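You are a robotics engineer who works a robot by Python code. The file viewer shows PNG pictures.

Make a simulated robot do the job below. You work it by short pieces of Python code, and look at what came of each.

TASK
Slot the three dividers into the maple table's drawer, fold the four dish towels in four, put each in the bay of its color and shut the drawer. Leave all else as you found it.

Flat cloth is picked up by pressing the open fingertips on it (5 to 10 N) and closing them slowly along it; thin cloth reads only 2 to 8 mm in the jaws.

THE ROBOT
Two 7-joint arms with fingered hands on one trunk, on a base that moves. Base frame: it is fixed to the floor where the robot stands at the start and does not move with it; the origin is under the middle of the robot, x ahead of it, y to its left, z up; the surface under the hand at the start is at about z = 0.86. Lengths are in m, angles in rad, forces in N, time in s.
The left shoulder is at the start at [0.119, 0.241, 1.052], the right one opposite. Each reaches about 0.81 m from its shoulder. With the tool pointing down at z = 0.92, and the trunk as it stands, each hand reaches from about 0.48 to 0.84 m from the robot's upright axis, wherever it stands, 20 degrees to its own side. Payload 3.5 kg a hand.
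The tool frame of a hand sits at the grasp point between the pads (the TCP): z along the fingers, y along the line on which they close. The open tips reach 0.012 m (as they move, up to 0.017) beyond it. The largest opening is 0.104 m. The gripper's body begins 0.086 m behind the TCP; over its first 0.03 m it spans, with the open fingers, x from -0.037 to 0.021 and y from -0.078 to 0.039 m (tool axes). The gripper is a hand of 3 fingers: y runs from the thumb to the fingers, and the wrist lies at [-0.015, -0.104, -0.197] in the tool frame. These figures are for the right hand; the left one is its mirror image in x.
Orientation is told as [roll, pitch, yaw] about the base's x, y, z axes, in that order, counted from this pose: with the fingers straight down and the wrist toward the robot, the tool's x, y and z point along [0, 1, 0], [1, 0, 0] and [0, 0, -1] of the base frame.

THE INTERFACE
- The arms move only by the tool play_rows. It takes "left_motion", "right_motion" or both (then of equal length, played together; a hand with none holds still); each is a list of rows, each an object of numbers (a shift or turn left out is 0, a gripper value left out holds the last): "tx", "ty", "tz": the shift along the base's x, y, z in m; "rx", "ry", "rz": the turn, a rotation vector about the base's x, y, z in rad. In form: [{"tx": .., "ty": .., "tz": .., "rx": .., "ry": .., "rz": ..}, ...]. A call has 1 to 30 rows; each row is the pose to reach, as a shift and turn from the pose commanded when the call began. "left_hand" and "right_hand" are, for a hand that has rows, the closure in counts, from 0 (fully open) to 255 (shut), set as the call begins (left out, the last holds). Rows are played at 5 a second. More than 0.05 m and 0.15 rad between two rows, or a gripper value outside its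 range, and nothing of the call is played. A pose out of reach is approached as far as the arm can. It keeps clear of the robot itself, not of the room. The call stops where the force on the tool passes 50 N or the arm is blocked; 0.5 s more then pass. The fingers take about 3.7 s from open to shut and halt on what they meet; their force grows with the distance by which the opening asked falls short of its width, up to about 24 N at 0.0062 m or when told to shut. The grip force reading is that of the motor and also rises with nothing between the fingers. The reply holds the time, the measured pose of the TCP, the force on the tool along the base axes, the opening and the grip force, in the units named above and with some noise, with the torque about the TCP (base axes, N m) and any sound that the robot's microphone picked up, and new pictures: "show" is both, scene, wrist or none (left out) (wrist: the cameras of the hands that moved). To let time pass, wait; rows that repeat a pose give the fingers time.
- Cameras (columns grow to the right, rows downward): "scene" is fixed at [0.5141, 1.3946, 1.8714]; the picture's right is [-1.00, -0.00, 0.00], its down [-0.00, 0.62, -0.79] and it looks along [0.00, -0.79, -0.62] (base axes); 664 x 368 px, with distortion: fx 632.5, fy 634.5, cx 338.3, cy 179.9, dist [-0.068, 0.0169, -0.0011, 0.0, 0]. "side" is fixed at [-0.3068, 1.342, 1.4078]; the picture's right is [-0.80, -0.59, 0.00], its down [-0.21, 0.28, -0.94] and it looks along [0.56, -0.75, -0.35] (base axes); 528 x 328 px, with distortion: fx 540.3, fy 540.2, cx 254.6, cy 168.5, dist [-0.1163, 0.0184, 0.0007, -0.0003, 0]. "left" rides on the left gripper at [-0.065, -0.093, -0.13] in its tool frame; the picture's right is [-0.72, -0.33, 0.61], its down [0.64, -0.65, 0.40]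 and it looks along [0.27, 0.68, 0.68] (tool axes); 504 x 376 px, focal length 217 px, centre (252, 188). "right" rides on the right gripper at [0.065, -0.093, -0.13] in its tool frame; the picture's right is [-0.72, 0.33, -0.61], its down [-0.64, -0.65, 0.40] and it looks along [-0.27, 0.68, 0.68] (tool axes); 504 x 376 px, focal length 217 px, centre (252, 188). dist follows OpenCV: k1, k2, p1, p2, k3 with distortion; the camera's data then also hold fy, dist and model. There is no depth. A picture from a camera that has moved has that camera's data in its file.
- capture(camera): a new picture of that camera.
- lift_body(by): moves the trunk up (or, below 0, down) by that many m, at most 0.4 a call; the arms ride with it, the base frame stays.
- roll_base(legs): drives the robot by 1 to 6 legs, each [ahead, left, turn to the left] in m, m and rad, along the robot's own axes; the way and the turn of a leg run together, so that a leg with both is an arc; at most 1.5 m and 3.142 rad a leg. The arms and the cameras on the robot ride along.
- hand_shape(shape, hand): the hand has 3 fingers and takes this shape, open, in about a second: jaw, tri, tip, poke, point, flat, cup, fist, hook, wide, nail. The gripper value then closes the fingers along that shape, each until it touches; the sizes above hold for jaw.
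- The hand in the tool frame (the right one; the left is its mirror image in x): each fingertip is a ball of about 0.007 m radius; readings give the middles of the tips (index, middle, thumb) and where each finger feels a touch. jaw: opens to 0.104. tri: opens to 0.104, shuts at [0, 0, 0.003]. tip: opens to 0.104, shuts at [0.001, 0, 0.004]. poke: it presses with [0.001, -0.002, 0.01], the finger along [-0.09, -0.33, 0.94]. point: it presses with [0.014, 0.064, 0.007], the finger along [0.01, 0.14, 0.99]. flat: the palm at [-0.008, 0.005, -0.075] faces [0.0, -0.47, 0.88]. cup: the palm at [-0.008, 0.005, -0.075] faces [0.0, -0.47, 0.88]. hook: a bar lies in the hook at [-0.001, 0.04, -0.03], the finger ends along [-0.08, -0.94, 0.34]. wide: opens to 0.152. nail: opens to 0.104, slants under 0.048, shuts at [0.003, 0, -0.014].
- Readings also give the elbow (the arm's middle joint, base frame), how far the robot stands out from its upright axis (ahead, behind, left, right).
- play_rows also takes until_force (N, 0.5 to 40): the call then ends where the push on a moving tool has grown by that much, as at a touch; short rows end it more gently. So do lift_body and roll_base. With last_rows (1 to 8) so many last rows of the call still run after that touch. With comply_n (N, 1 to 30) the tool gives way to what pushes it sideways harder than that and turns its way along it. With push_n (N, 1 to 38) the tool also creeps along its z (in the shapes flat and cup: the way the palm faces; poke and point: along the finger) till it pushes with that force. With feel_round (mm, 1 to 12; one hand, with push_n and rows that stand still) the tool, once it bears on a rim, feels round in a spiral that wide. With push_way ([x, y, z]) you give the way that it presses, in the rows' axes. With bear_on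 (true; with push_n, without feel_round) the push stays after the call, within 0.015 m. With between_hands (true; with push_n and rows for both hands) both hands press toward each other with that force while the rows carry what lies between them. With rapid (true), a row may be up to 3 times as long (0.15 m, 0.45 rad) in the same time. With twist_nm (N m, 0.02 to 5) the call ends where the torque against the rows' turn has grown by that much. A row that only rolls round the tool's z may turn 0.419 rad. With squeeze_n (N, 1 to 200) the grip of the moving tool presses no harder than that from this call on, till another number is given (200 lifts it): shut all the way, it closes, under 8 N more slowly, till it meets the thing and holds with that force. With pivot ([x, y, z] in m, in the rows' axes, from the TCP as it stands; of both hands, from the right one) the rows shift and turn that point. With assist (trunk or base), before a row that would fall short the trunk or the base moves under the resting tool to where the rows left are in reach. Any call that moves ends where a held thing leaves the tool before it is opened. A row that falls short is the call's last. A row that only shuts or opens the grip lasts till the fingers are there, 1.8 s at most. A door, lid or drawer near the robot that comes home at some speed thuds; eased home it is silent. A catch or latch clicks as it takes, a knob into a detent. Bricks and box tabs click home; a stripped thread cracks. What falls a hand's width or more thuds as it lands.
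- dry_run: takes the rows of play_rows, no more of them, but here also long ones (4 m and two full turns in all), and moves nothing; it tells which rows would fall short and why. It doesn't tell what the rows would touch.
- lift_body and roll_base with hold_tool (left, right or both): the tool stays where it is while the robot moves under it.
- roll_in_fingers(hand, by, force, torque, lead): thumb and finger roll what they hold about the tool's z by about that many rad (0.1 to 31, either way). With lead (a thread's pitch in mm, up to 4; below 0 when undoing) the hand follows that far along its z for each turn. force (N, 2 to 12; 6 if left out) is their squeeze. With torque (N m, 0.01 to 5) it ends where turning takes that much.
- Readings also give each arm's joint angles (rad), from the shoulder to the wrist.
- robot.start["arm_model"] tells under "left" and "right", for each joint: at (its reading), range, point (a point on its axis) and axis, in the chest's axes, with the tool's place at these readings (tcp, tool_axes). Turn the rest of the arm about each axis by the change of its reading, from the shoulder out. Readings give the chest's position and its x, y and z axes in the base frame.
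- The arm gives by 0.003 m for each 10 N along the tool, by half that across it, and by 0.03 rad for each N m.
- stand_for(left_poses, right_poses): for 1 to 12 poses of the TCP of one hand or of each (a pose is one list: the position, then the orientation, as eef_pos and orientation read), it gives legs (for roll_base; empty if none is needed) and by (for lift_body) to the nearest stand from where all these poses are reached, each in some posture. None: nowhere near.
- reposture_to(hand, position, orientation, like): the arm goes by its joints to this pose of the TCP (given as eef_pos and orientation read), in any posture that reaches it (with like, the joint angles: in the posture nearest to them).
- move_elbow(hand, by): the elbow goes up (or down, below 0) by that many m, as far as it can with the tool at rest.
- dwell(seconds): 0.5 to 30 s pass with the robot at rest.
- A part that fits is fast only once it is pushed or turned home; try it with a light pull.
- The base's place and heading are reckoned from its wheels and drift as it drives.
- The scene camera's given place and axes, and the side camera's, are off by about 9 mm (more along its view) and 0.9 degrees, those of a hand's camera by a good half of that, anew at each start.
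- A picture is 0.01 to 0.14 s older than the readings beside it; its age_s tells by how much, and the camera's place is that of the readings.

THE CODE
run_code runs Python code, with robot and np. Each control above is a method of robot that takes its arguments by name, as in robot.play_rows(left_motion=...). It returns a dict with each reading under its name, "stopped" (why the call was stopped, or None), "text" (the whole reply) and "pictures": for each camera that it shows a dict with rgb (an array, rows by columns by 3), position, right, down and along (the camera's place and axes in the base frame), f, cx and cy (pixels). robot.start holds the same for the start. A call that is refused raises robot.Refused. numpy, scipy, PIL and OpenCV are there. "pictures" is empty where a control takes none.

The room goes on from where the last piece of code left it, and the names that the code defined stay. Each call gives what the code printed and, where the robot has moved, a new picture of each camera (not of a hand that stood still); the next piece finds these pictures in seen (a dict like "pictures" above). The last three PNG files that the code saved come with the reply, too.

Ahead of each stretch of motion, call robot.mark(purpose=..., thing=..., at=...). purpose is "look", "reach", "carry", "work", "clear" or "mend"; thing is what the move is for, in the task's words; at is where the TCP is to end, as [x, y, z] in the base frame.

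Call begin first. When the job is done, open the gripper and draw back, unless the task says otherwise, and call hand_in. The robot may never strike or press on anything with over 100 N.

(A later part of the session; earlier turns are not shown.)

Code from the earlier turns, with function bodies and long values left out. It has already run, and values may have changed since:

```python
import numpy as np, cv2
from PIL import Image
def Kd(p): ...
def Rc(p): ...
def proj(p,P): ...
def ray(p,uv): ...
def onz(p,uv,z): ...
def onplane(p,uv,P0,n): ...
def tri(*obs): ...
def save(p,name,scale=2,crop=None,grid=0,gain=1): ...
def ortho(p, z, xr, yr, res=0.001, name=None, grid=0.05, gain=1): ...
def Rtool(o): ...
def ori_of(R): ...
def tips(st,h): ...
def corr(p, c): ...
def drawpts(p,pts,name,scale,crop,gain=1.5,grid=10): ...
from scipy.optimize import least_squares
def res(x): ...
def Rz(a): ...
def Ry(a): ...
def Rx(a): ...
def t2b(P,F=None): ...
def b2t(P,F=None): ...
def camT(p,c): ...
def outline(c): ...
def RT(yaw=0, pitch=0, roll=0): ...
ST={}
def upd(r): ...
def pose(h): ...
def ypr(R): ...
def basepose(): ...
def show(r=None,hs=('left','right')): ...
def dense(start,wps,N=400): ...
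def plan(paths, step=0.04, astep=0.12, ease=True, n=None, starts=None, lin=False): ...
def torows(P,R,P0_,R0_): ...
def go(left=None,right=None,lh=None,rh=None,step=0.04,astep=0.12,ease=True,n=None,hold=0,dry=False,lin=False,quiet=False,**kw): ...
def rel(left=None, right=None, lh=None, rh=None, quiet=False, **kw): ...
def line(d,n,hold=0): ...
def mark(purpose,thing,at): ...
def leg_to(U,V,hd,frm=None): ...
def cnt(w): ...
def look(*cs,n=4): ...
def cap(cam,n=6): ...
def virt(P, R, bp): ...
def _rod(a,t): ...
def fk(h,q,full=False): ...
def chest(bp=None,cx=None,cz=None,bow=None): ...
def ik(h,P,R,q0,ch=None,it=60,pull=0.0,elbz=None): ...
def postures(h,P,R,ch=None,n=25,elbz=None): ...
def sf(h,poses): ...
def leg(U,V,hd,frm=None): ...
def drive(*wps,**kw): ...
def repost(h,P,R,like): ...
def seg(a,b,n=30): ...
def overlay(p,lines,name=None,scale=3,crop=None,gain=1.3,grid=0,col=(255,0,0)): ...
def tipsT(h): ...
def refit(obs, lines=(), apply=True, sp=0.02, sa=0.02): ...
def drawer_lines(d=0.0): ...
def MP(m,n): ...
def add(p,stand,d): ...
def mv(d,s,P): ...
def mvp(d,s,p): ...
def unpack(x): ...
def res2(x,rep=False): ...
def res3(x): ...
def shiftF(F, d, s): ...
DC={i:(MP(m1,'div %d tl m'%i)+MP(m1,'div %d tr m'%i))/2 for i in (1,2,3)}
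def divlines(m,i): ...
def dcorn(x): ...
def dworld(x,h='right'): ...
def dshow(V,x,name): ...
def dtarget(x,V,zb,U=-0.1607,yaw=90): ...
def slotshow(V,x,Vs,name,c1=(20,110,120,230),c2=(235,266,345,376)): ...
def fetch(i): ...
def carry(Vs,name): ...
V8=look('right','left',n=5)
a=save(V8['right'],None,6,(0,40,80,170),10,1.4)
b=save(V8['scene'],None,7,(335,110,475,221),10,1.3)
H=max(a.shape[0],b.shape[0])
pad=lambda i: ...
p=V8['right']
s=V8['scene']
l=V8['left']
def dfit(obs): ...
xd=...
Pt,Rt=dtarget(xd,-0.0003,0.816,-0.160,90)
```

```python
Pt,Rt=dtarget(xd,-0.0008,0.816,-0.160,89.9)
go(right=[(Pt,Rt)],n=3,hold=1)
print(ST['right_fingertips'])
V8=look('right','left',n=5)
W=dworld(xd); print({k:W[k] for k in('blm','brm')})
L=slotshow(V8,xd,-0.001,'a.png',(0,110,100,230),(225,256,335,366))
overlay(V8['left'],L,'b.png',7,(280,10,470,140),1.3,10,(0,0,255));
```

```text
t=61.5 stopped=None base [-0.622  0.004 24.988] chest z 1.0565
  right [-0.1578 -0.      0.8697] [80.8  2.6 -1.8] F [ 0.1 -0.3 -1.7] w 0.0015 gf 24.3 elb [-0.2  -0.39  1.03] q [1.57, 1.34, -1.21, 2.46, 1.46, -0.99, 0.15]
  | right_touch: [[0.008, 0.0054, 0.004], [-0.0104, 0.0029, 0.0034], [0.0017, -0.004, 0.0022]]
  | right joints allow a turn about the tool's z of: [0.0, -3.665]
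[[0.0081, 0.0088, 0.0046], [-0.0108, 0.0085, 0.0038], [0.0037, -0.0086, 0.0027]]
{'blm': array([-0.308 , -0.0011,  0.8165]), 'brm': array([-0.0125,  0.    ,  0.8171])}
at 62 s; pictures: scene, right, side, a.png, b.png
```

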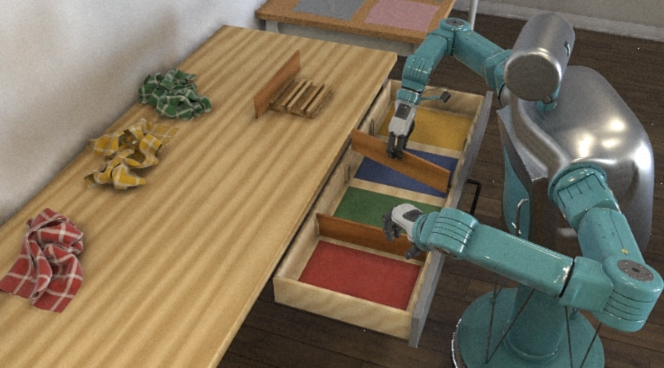

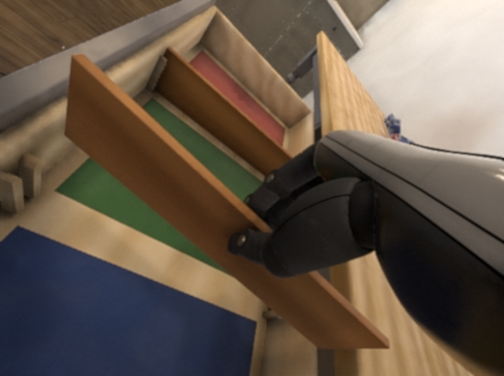

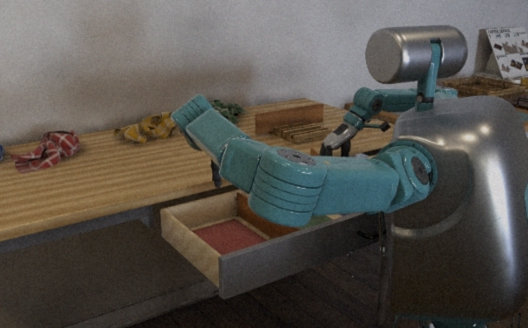

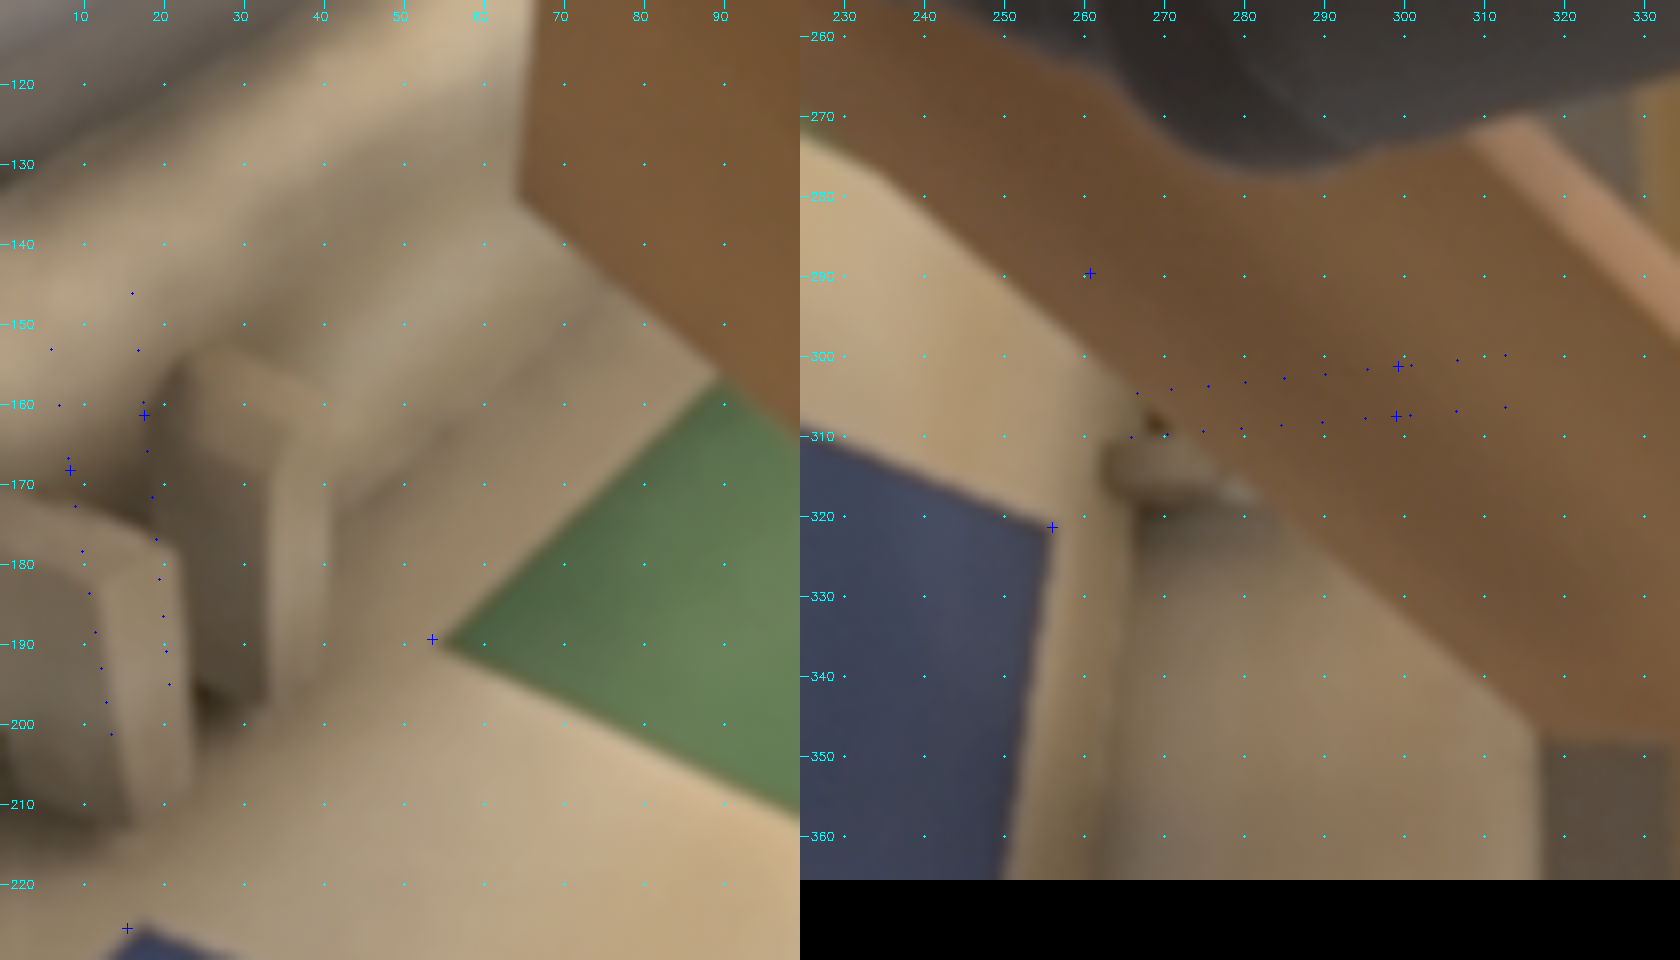

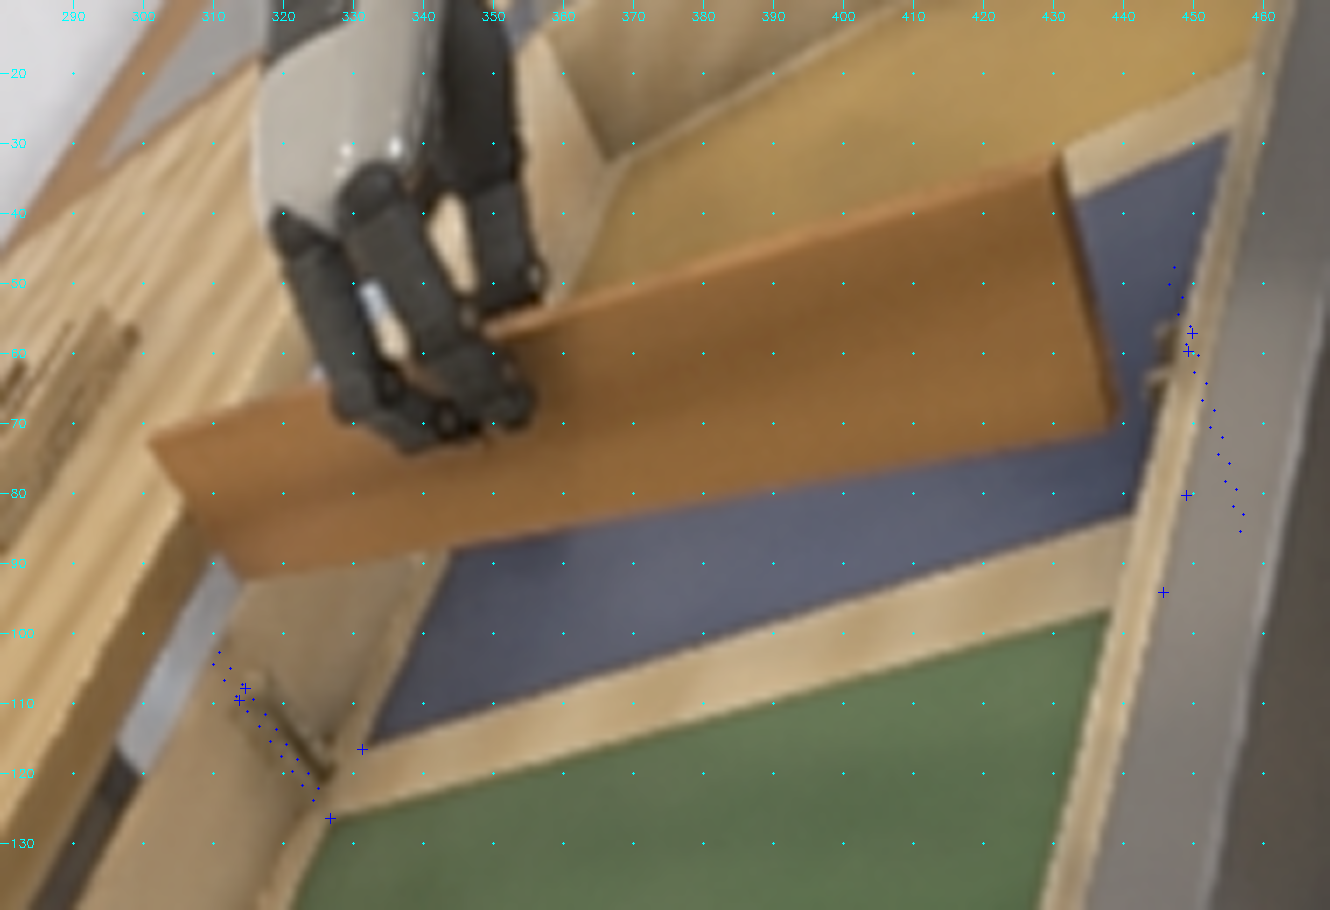

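```python
mark('mend','second divider',pose('right')[0])
def corner_track():
    p=look('right',n=1)['right']; im=p['rgb'].astype(int)
    return p
ims=[]
for i in range(3):
    r=upd(robot.dwell(seconds=0.5)); print(ST['time'],ST['right_fingertips'],ST['right_grasp_force'],ST['right_grip_width'])
    ims.append(corner_track()['rgb'])
Image.fromarray(np.hstack(ims)).save('a.png')
```

```text
62.0 [[0.0081, 0.0088, 0.0046], [-0.0108, 0.0085, 0.0038], [0.0037, -0.0086, 0.0027]] 23.9 0.0015
62.5 [[0.0091, 0.0073, 0.0047], [-0.0108, 0.0085, 0.0038], [0.0025, -0.0094, 0.0028]] 23.7 0.0015
63.0 [[0.0091, 0.0073, 0.0047], [-0.0108, 0.0085, 0.0038], [0.0025, -0.0094, 0.0028]] 24.1 0.0015
at 63 s; pictures: scene, side, a.png
```

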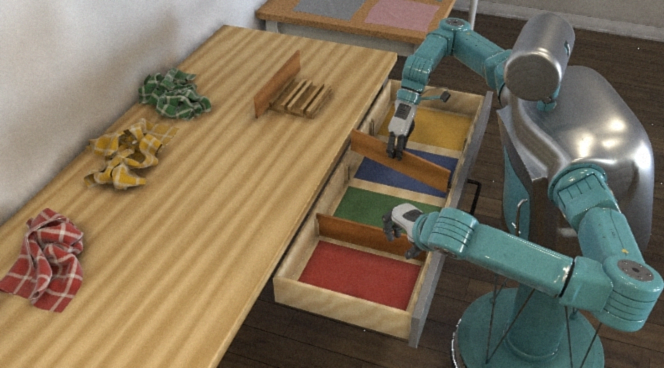

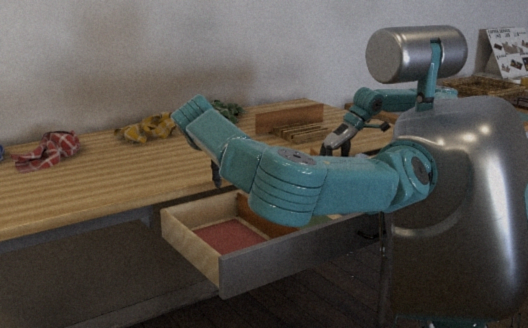

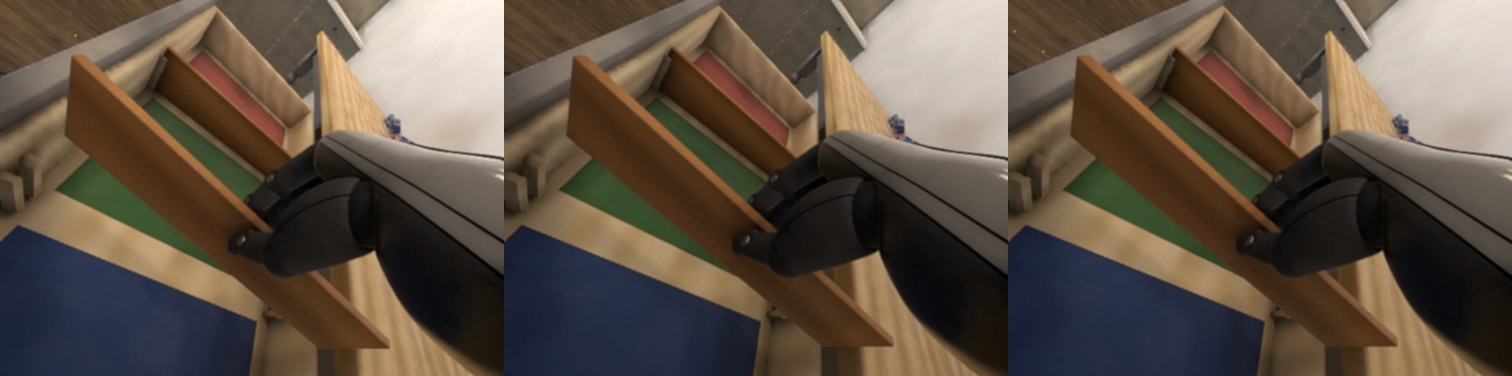

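```python
V8=look('right','left','scene',n=5)
a=save(V8['right'],None,6,(45,40,125,160),10,1.3); b=save(V8['right'],None,6,(290,256,400,376),10,1.3)
Image.fromarray(np.hstack([a,b])).save('a.png')
a=save(V8['scene'],None,7,(335,115,465,205),10,1.3); b=save(V8['left'],None,6,(290,10,450,115),10,1.3)
Image.fromarray(np.hstack([a,b])).save('b.png')
```

```text
at 63 s; pictures: a.png, b.png
```

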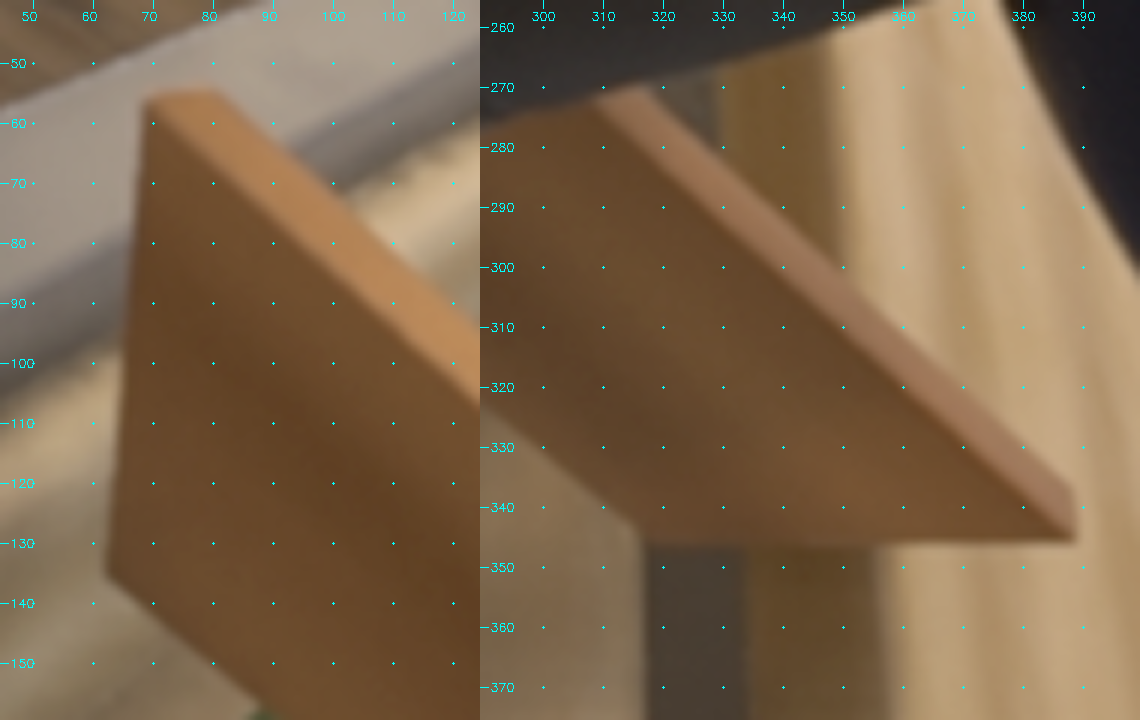

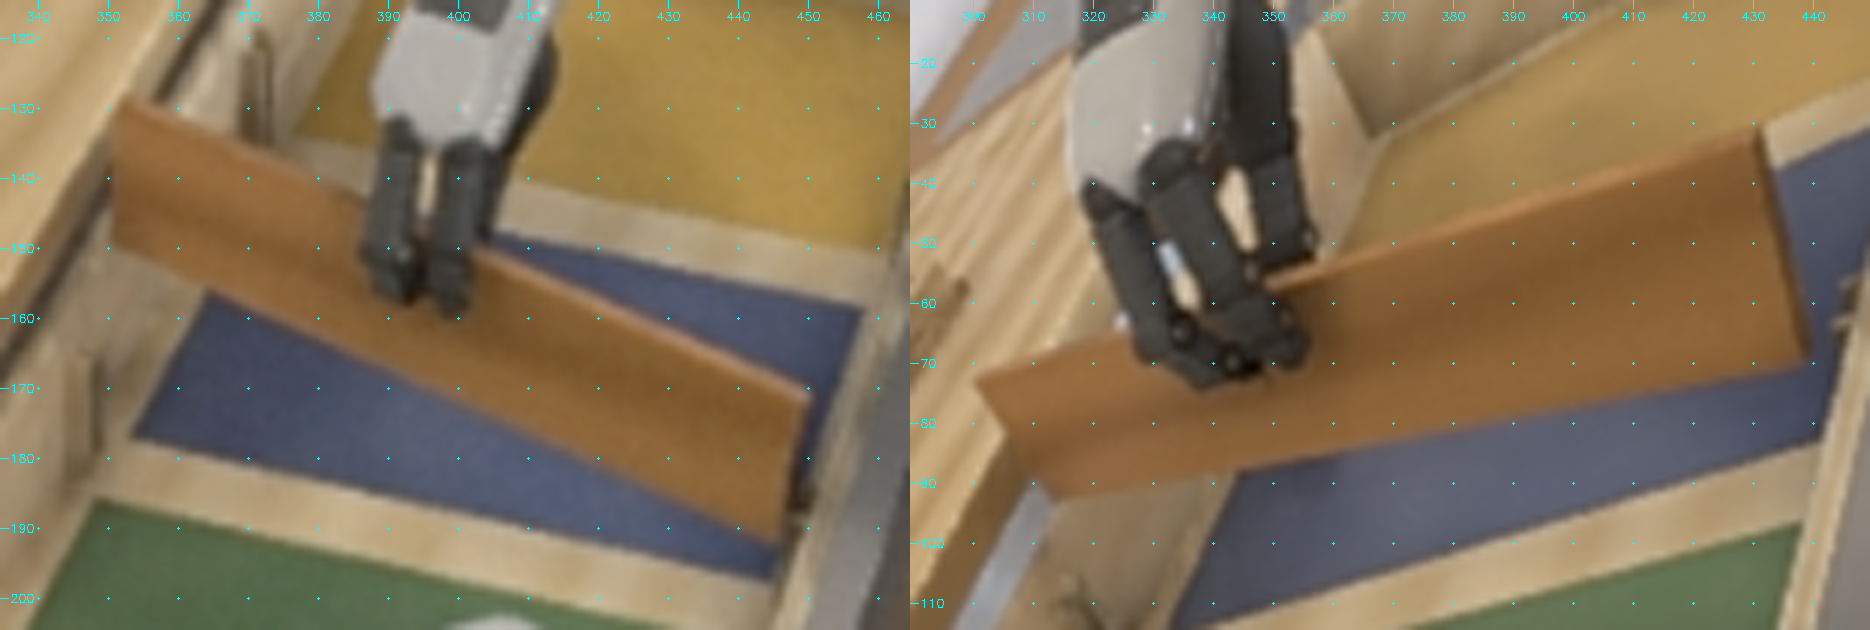

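```python
p=V8['right'];s=V8['scene'];l=V8['left']
xd=dfit([(p,'tlf',(68.3,55.7)),(p,'tlk',(80.7,54)),(p,'blf',(62,135.3)),(p,'brf',(318,346.7)),(p,'trf',(389,346)),(p,'trk',(388.3,336.5)),
(s,'trk',(350.5,129.3)),(s,'brk',(350.7,149.3)),(s,'blk',(446,192.5)),(s,'tlk',(449.3,172.3)),(l,'trk',(300.3,73.3)),(l,'brk',(314,93)),(l,'blk',(438.5,70))])
Pt,Rt=dtarget(xd,-0.0008,0.818,-0.160,89.9); print(Pt,ypr(Rt))
mark('carry','second divider',Pt-[0,0,0.08])
go(right=[(Pt,Rt)],n=6,hold=1)
print(ST['right_fingertips'])
V8=look('right','left',n=5)
W=dworld(xd); print({k:W[k] for k in('blm','brm')})
L=slotshow(V8,xd,-0.001,'a.png',(35,110,135,230),(235,266,345,376))
```

```text
in hand [ 0.0021 -0.0005 -0.      0.0721 -0.0326  0.0876] res [ 0.5 -0.3 -0.6  0.5 -0.4 -0.4  1.1 -0.  -0.2  0.  -1.   0.2  1.2 -0.9
 -0.3 -1.  -1.1 -0.8 -0.2 -0.6 -0.2 -0.4 -0.7 -0.4 -0.8  0.3]
[-0.1578 -0.0004  0.8709] [94.8583  4.2094  1.6891]
t=64.7 stopped=None base [-0.622  0.004 24.988] chest z 1.0565
  right [-0.1576 -0.0004  0.8711] [94.7  4.4  1.8] F [-0.1 -0.6 -0.6] w 0.0021 gf 24.0 elb [-0.2  -0.39  1.03] q [1.54, 1.32, -1.19, 2.31, 1.79, -0.99, -0.3]
  | right_touch: [[0.0043, 0.0048, 0.0031], [-0.0102, 0.0027, 0.0027], [-0.0007, -0.004, 0.0028]]
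  | right joints allow a turn about the tool's z of: [0.524, -3.316]
[[0.0045, 0.0085, 0.0033], [-0.0108, 0.0085, 0.0038], [0.0016, -0.0078, 0.003]]
{'blm': array([-0.3077,  0.0002,  0.8186]), 'brm': array([-0.0122, -0.0013,  0.8178])}
at 65 s; pictures: scene, right, side, a.png
```

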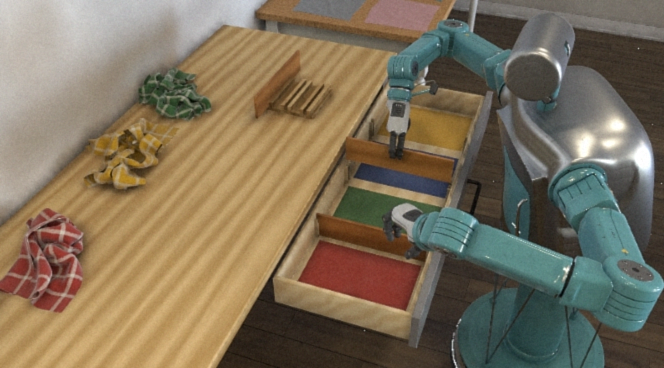

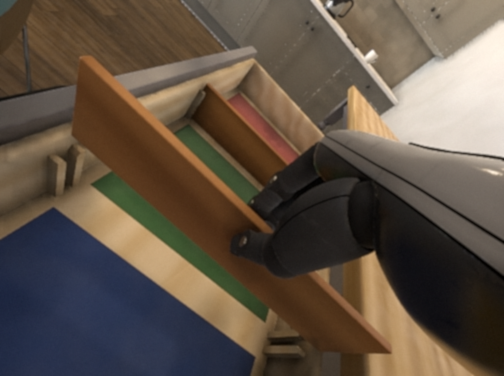

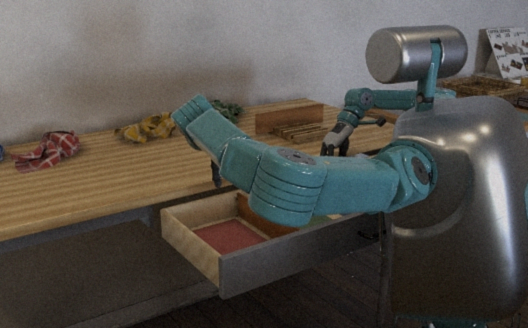

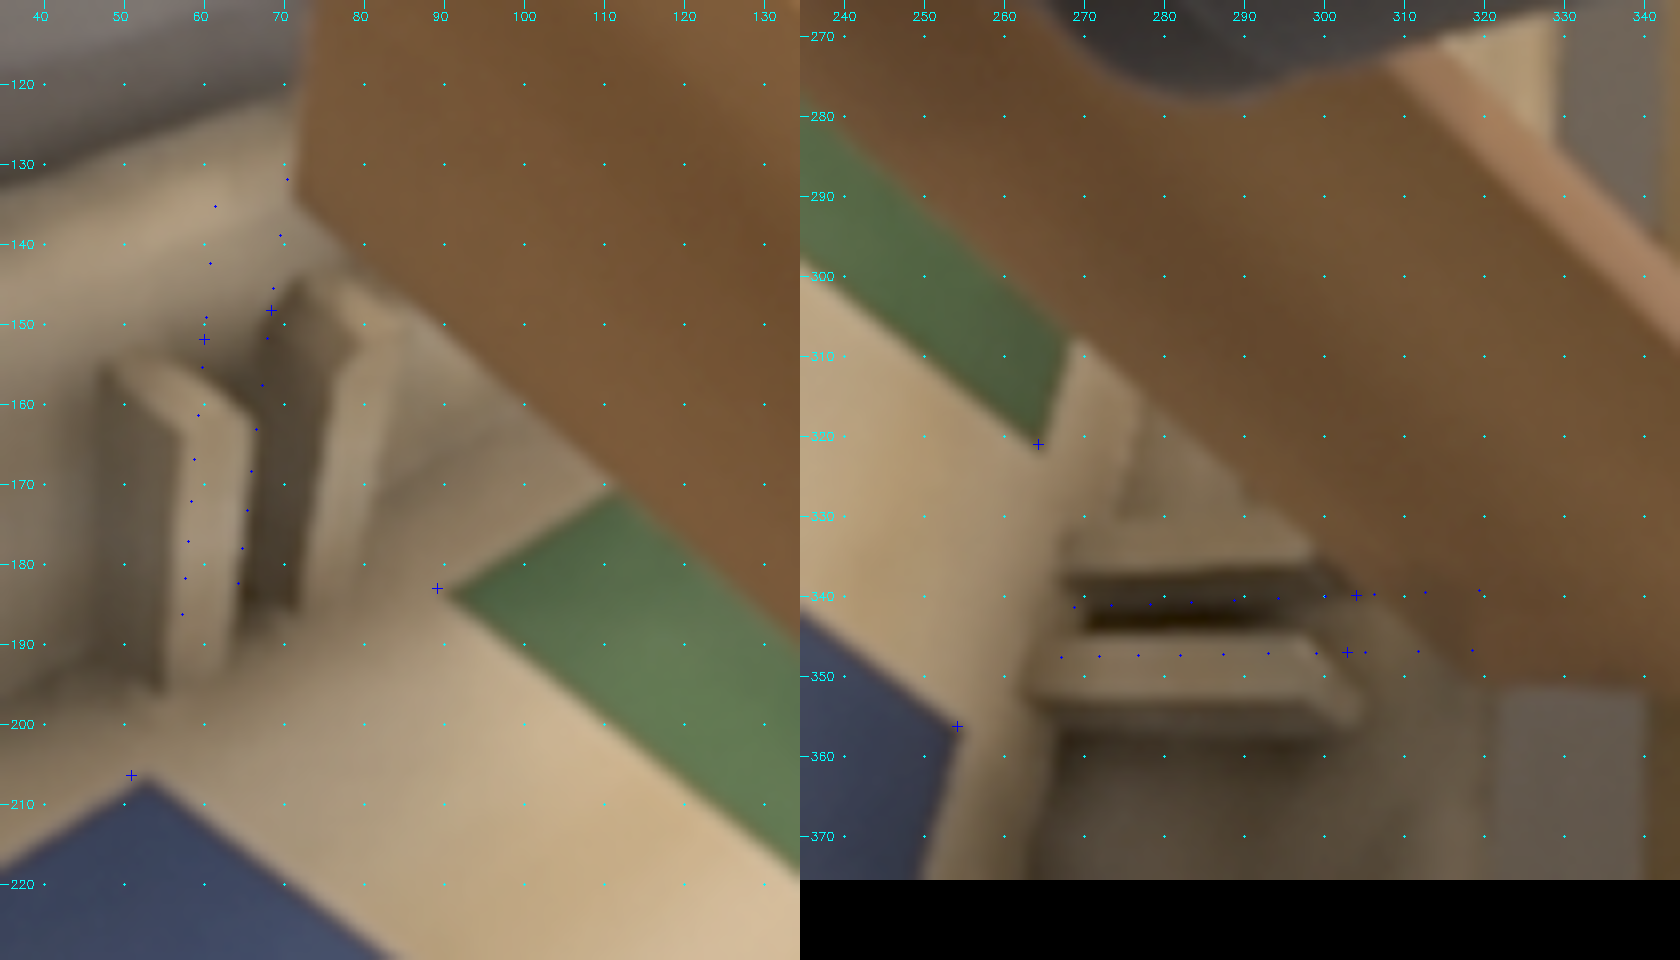

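```python
def dref(obs,x0):
    def r(x):
        W=dworld(x); e=list((x-x0)/np.array([0.001,0.0007,0.0005,0.015,0.008,0.1]))
        for p,k,uv in obs: e+=list((proj(p,W[k])-uv)/(0.5 if p['name']=='right' else 1.0))
        return e
    s=least_squares(r,x0,x_scale=0.001); print('in hand',s.x.round(4),'res',(s.fun[6:]).round(1)); return s.x
p=V8['right']
xd=dref([(p,'blf',(71.3,134.5)),(p,'brf',(318.5,351.5))],xd)
Pt,Rt=dtarget(xd,-0.0006,0.808,-0.160,89.9); print(Pt,ypr(Rt))
go(right=[(Pt,Rt)],n=4,hold=1)
V8=look('right',n=5)
W=dworld(xd); print({k:W[k] for k in('blm','brm')})
L=slotshow(V8,xd,-0.001,'a.png',(35,110,135,230),(235,266,345,376))
```

```text
in hand [ 0.0008 -0.      0.0005  0.0577 -0.0368  0.1213] res [-0.5 -0.7  0.6  0.3]
[-0.1591 -0.0007  0.8614] [96.7943  3.4274  1.9024]
t=65.9 stopped=None base [-0.622  0.004 24.988] chest z 1.0565
  right [-0.1588 -0.0011  0.8613] [96.6  3.3  1.6] F [ 0.3 -0.4 -0.9] w 0.0021 gf 24.4 elb [-0.2  -0.38  1.03] q [1.52, 1.31, -1.2, 2.3, 1.78, -1.0, -0.33]
  | right_touch: [[0.0055, 0.0045, 0.0031], [-0.0107, 0.0032, 0.0035], [0.0001, -0.0042, 0.0025]]
  | right joints allow a turn about the tool's z of: [0.524, -3.316]
{'blm': array([-0.3072, -0.0002,  0.8071]), 'brm': array([-0.0117, -0.0018,  0.8087])}
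at 66 s; pictures: scene, right, side, a.png
```

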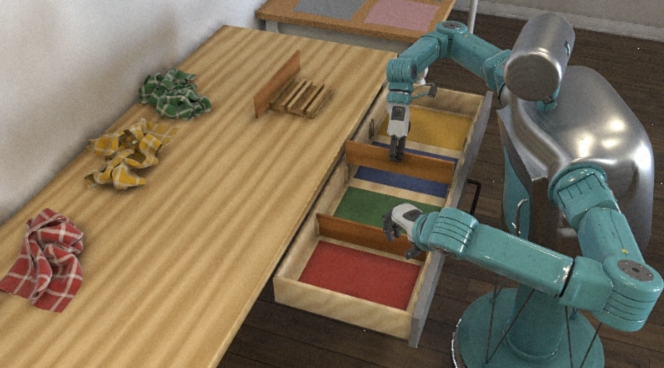

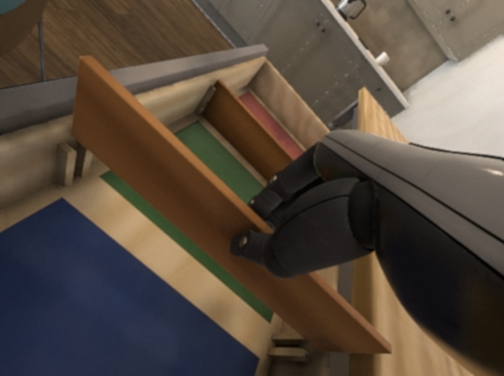

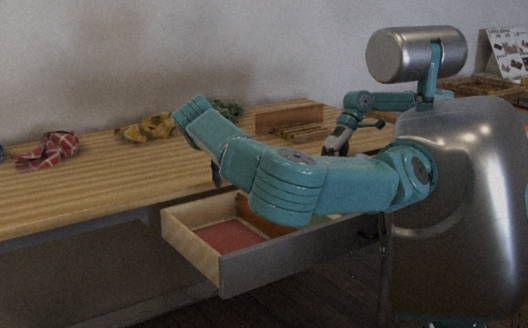

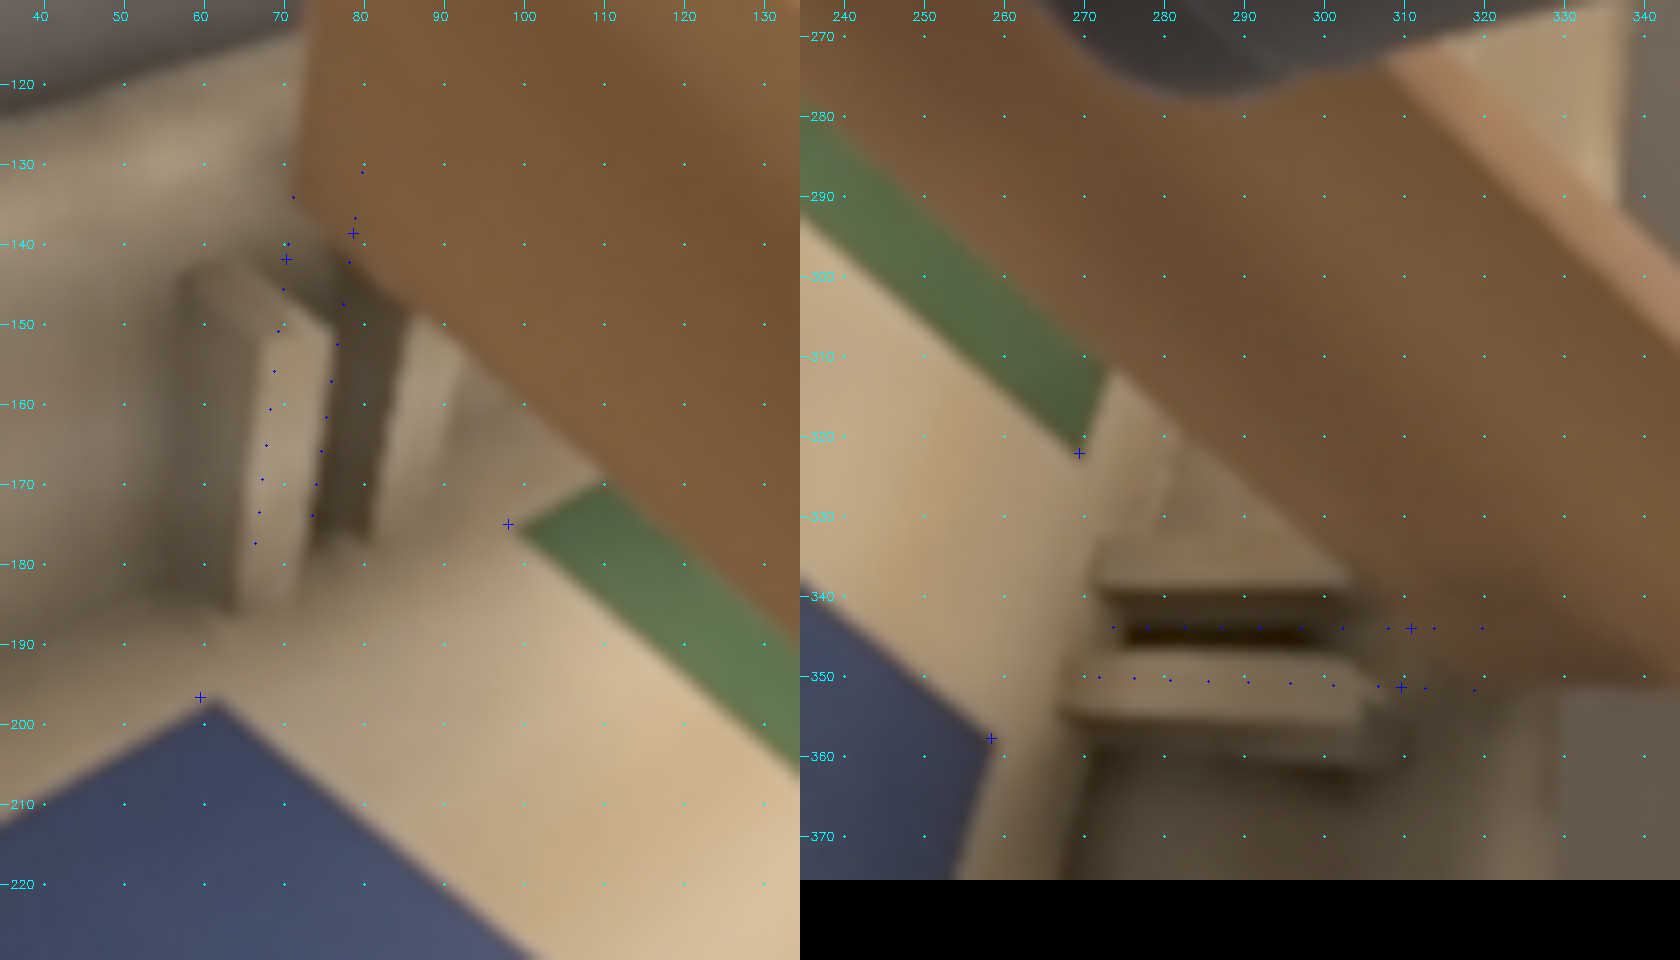

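```python
rows=[(-0.0003,0.0003,-z,0,0,0.003) for z in np.arange(0.005,0.0851,0.005)]
rel(right=rows,until_force=8)
W=dworld(xd); print({k:W[k] for k in('blm','brm')})
V9=look('right','left',n=4)
a=save(V9['right'],None,6,(30,40,150,200),10,1.6); b=save(V9['left'],None,6,(290,20,460,180),10,1.3)
Image.fromarray(np.hstack([a,b])).save('a.png')
```

```text
t=69.7 stopped=stopped in row 16 (right hand): the force on the tool changed by as much as was asked; the commanded pose now lies on the row's line, as far along as the tool got base [-0.622  0.004 24.988] chest z 1.0555
  right [-0.1587 -0.0005  0.792 ] [97.   3.3  1.6] F [-0.4 -1.6  2.1] w 0.0021 gf 24.6 elb [-0.2  -0.38  1.01] q [1.41, 1.3, -1.34, 2.26, 1.64, -0.84, -0.4]
  | right_touch: [[0.0052, 0.0046, 0.0027], [-0.0112, 0.0022, 0.0033], [0.0001, -0.0042, 0.0024]]
  | right joints allow a turn about the tool's z of: [0.524, -3.316]
  | stopped in row 16 (right hand): the force on the tool changed by as much as was asked; the commanded pose now lies on the row's line, as far along as the tool got
{'blm': array([-0.3071, -0.0007,  0.7378]), 'brm': array([-0.0116, -0.0002,  0.7394])}
at 70 s; pictures: scene, right, side, a.png
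```

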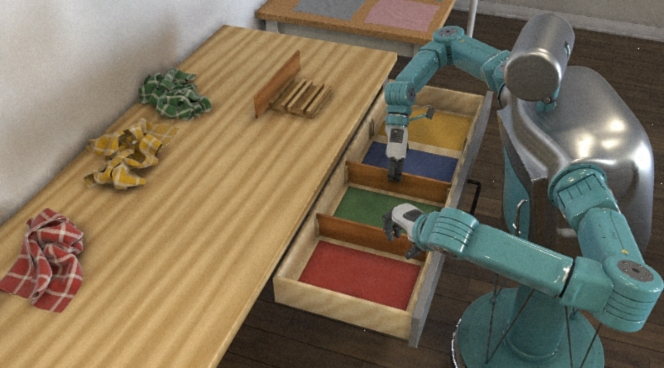

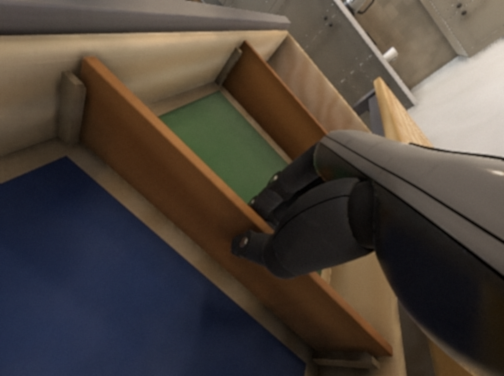

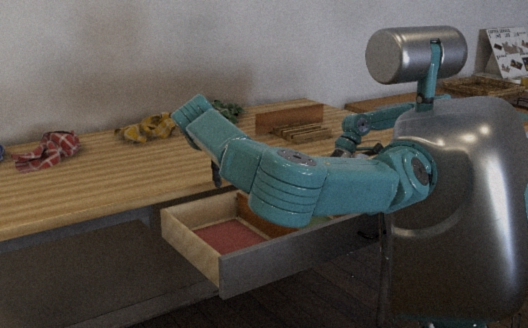

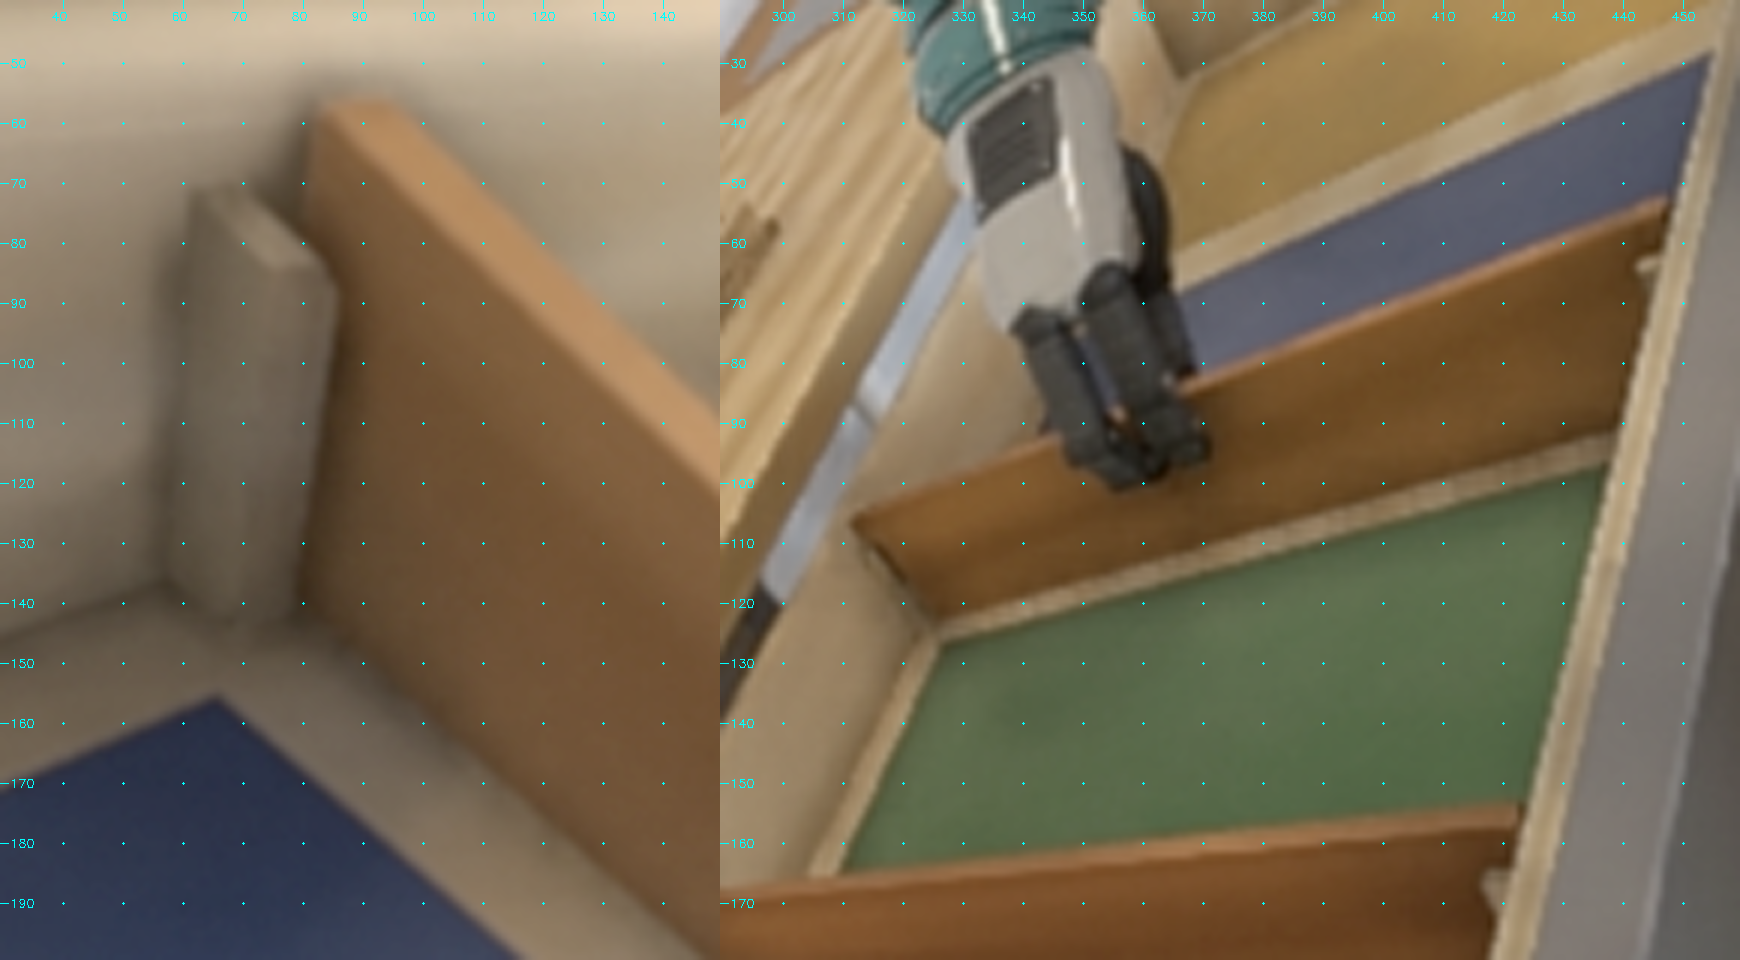

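```python
mark('clear','second divider',pose('right')[0]+[0,0,0.05])
rel(right=[(0,0,0.0),(0,0,0.001),(0,0,0.002)],rh=cnt(0.028),quiet=True)
print(ST['right_grip_width'],pose('right')[0])
DC[3]=DC[3]+[0.0012,0,0]
ok=fetch(3)
V8=look('right',n=4); dshow(V8,np.zeros(6),'a.png')
```

```text
0.0275 [-0.1589 -0.0004  0.7937]
18 rows: every row is in reach
right fingertips at the last pose, as now bent (base frame): [[0.727, -0.234, 0.922], [0.721, -0.25, 0.922], [0.685, -0.224, 0.923]]
t=76.1 stopped=None base [-0.622  0.004 24.988] chest z 1.0549
  right [ 0.2624 -0.1719  0.9266] [-1.7  0.1  0. ] F [ 1.  -0.7  0.4] w 0.0275 gf 0.0 elb [-0.11 -0.23  1.07] q [1.88, 0.72, -1.18, 0.57, 1.05, -1.18, 0.3]
  | right joints allow a turn about the tool's z of: [0.524, -0.175]
at 76 s; pictures: scene, right, side, a.png
```

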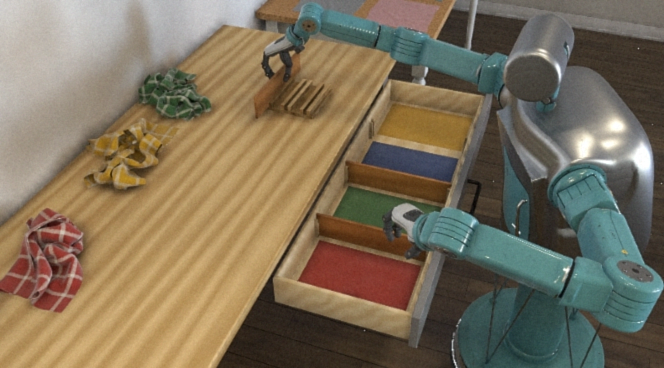

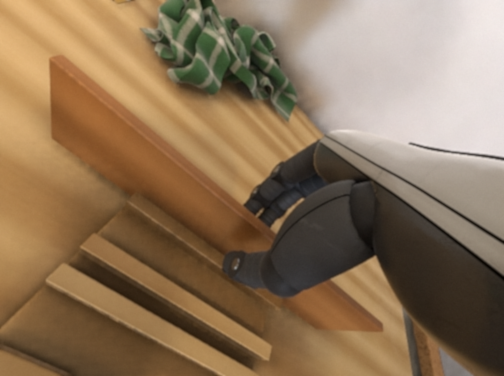

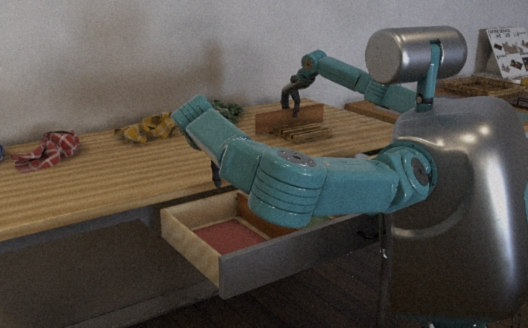

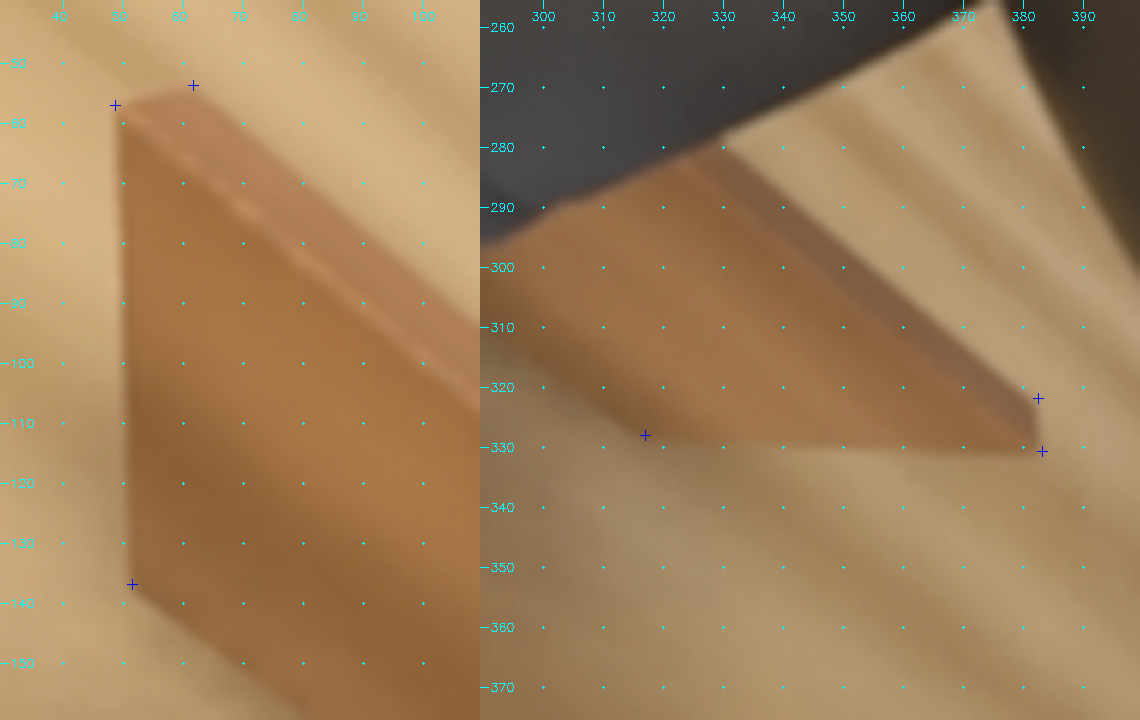

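```python
rel(right=[(0.001,0,0)]*2,rh=255)
print(ST['right_fingertips'])
Vs=-0.2292
P,R=pose('right'); xd=np.array([0,-0.0016,-0.0007,0,0,0]); Pt,Rt=dtarget(xd,Vs,0.820,-0.160)
w=[(P+[0,0,0.04],R),((P[0]-0.08,P[1]-0.01,0.985),RT(12)),((-0.06,-0.225,0.965),RT(62)),(Pt+[0,0,0.055],Rt),(Pt,Rt)]
r=go(right=w,dry=True)
if 'every row' in r['text']:
    mark('carry','third divider',Pt-[0,0,0.081]); go(right=w,step=0.028,astep=0.09)
    print(ST['right_fingertips'])
    V8=look('right',n=5)
    dshow(V8,xd,'a.png'); L=slotshow(V8,xd,-0.229,'b.png')
```

```text
t=77.9 stopped=None base [-0.622  0.004 24.988] chest z 1.0548
  right [ 0.2639 -0.1716  0.926 ] [-1.6  0.1  0. ] F [ 0.2 -0.7 -0.4] w 0.0042 gf 24.2 elb [-0.11 -0.22  1.07] q [1.89, 0.71, -1.18, 0.55, 1.05, -1.18, 0.28]
  | right_touch: [[0.0006, 0.0034, 0.0027], [-0.0088, 0.0047, 0.003], [-0.0007, -0.0041, 0.0023]]
  | right joints allow a turn about the tool's z of: [0.524, -0.175]
[[0.0009, 0.0075, 0.0023], [-0.01, 0.0077, 0.0031], [-0.0013, -0.0091, 0.0019]]
17 rows: every row is in reach
right fingertips at the last pose, as now bent (base frame): [[0.289, -0.139, 0.87], [0.3, -0.143, 0.87], [0.286, -0.156, 0.871]]
t=82.9 stopped=None base [-0.622  0.004 24.988] chest z 1.0572
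  right [-0.16   -0.2275  0.8726] [89.6 -0.2  0.4] F [ 0.8 -0.2 -0.5] w 0.0027 gf 24.0 elb [-0.39 -0.47  1.06] q [1.83, 2.02, -1.49, 2.21, 2.15, -1.25, -1.02]
  | right_touch: [[0.0067, 0.0028, 0.0043], [-0.0118, 0.0054, 0.0028], [-0.0006, -0.0033, 0.0029]]
  | right joints allow a turn about the tool's z of: [0.698, -1.571]
[[0.007, 0.007, 0.0042], [-0.0122, 0.0081, 0.004], [-0.0013, -0.0091, 0.0019]]
at 83 s; pictures: scene, right, side, a.png, b.png
```

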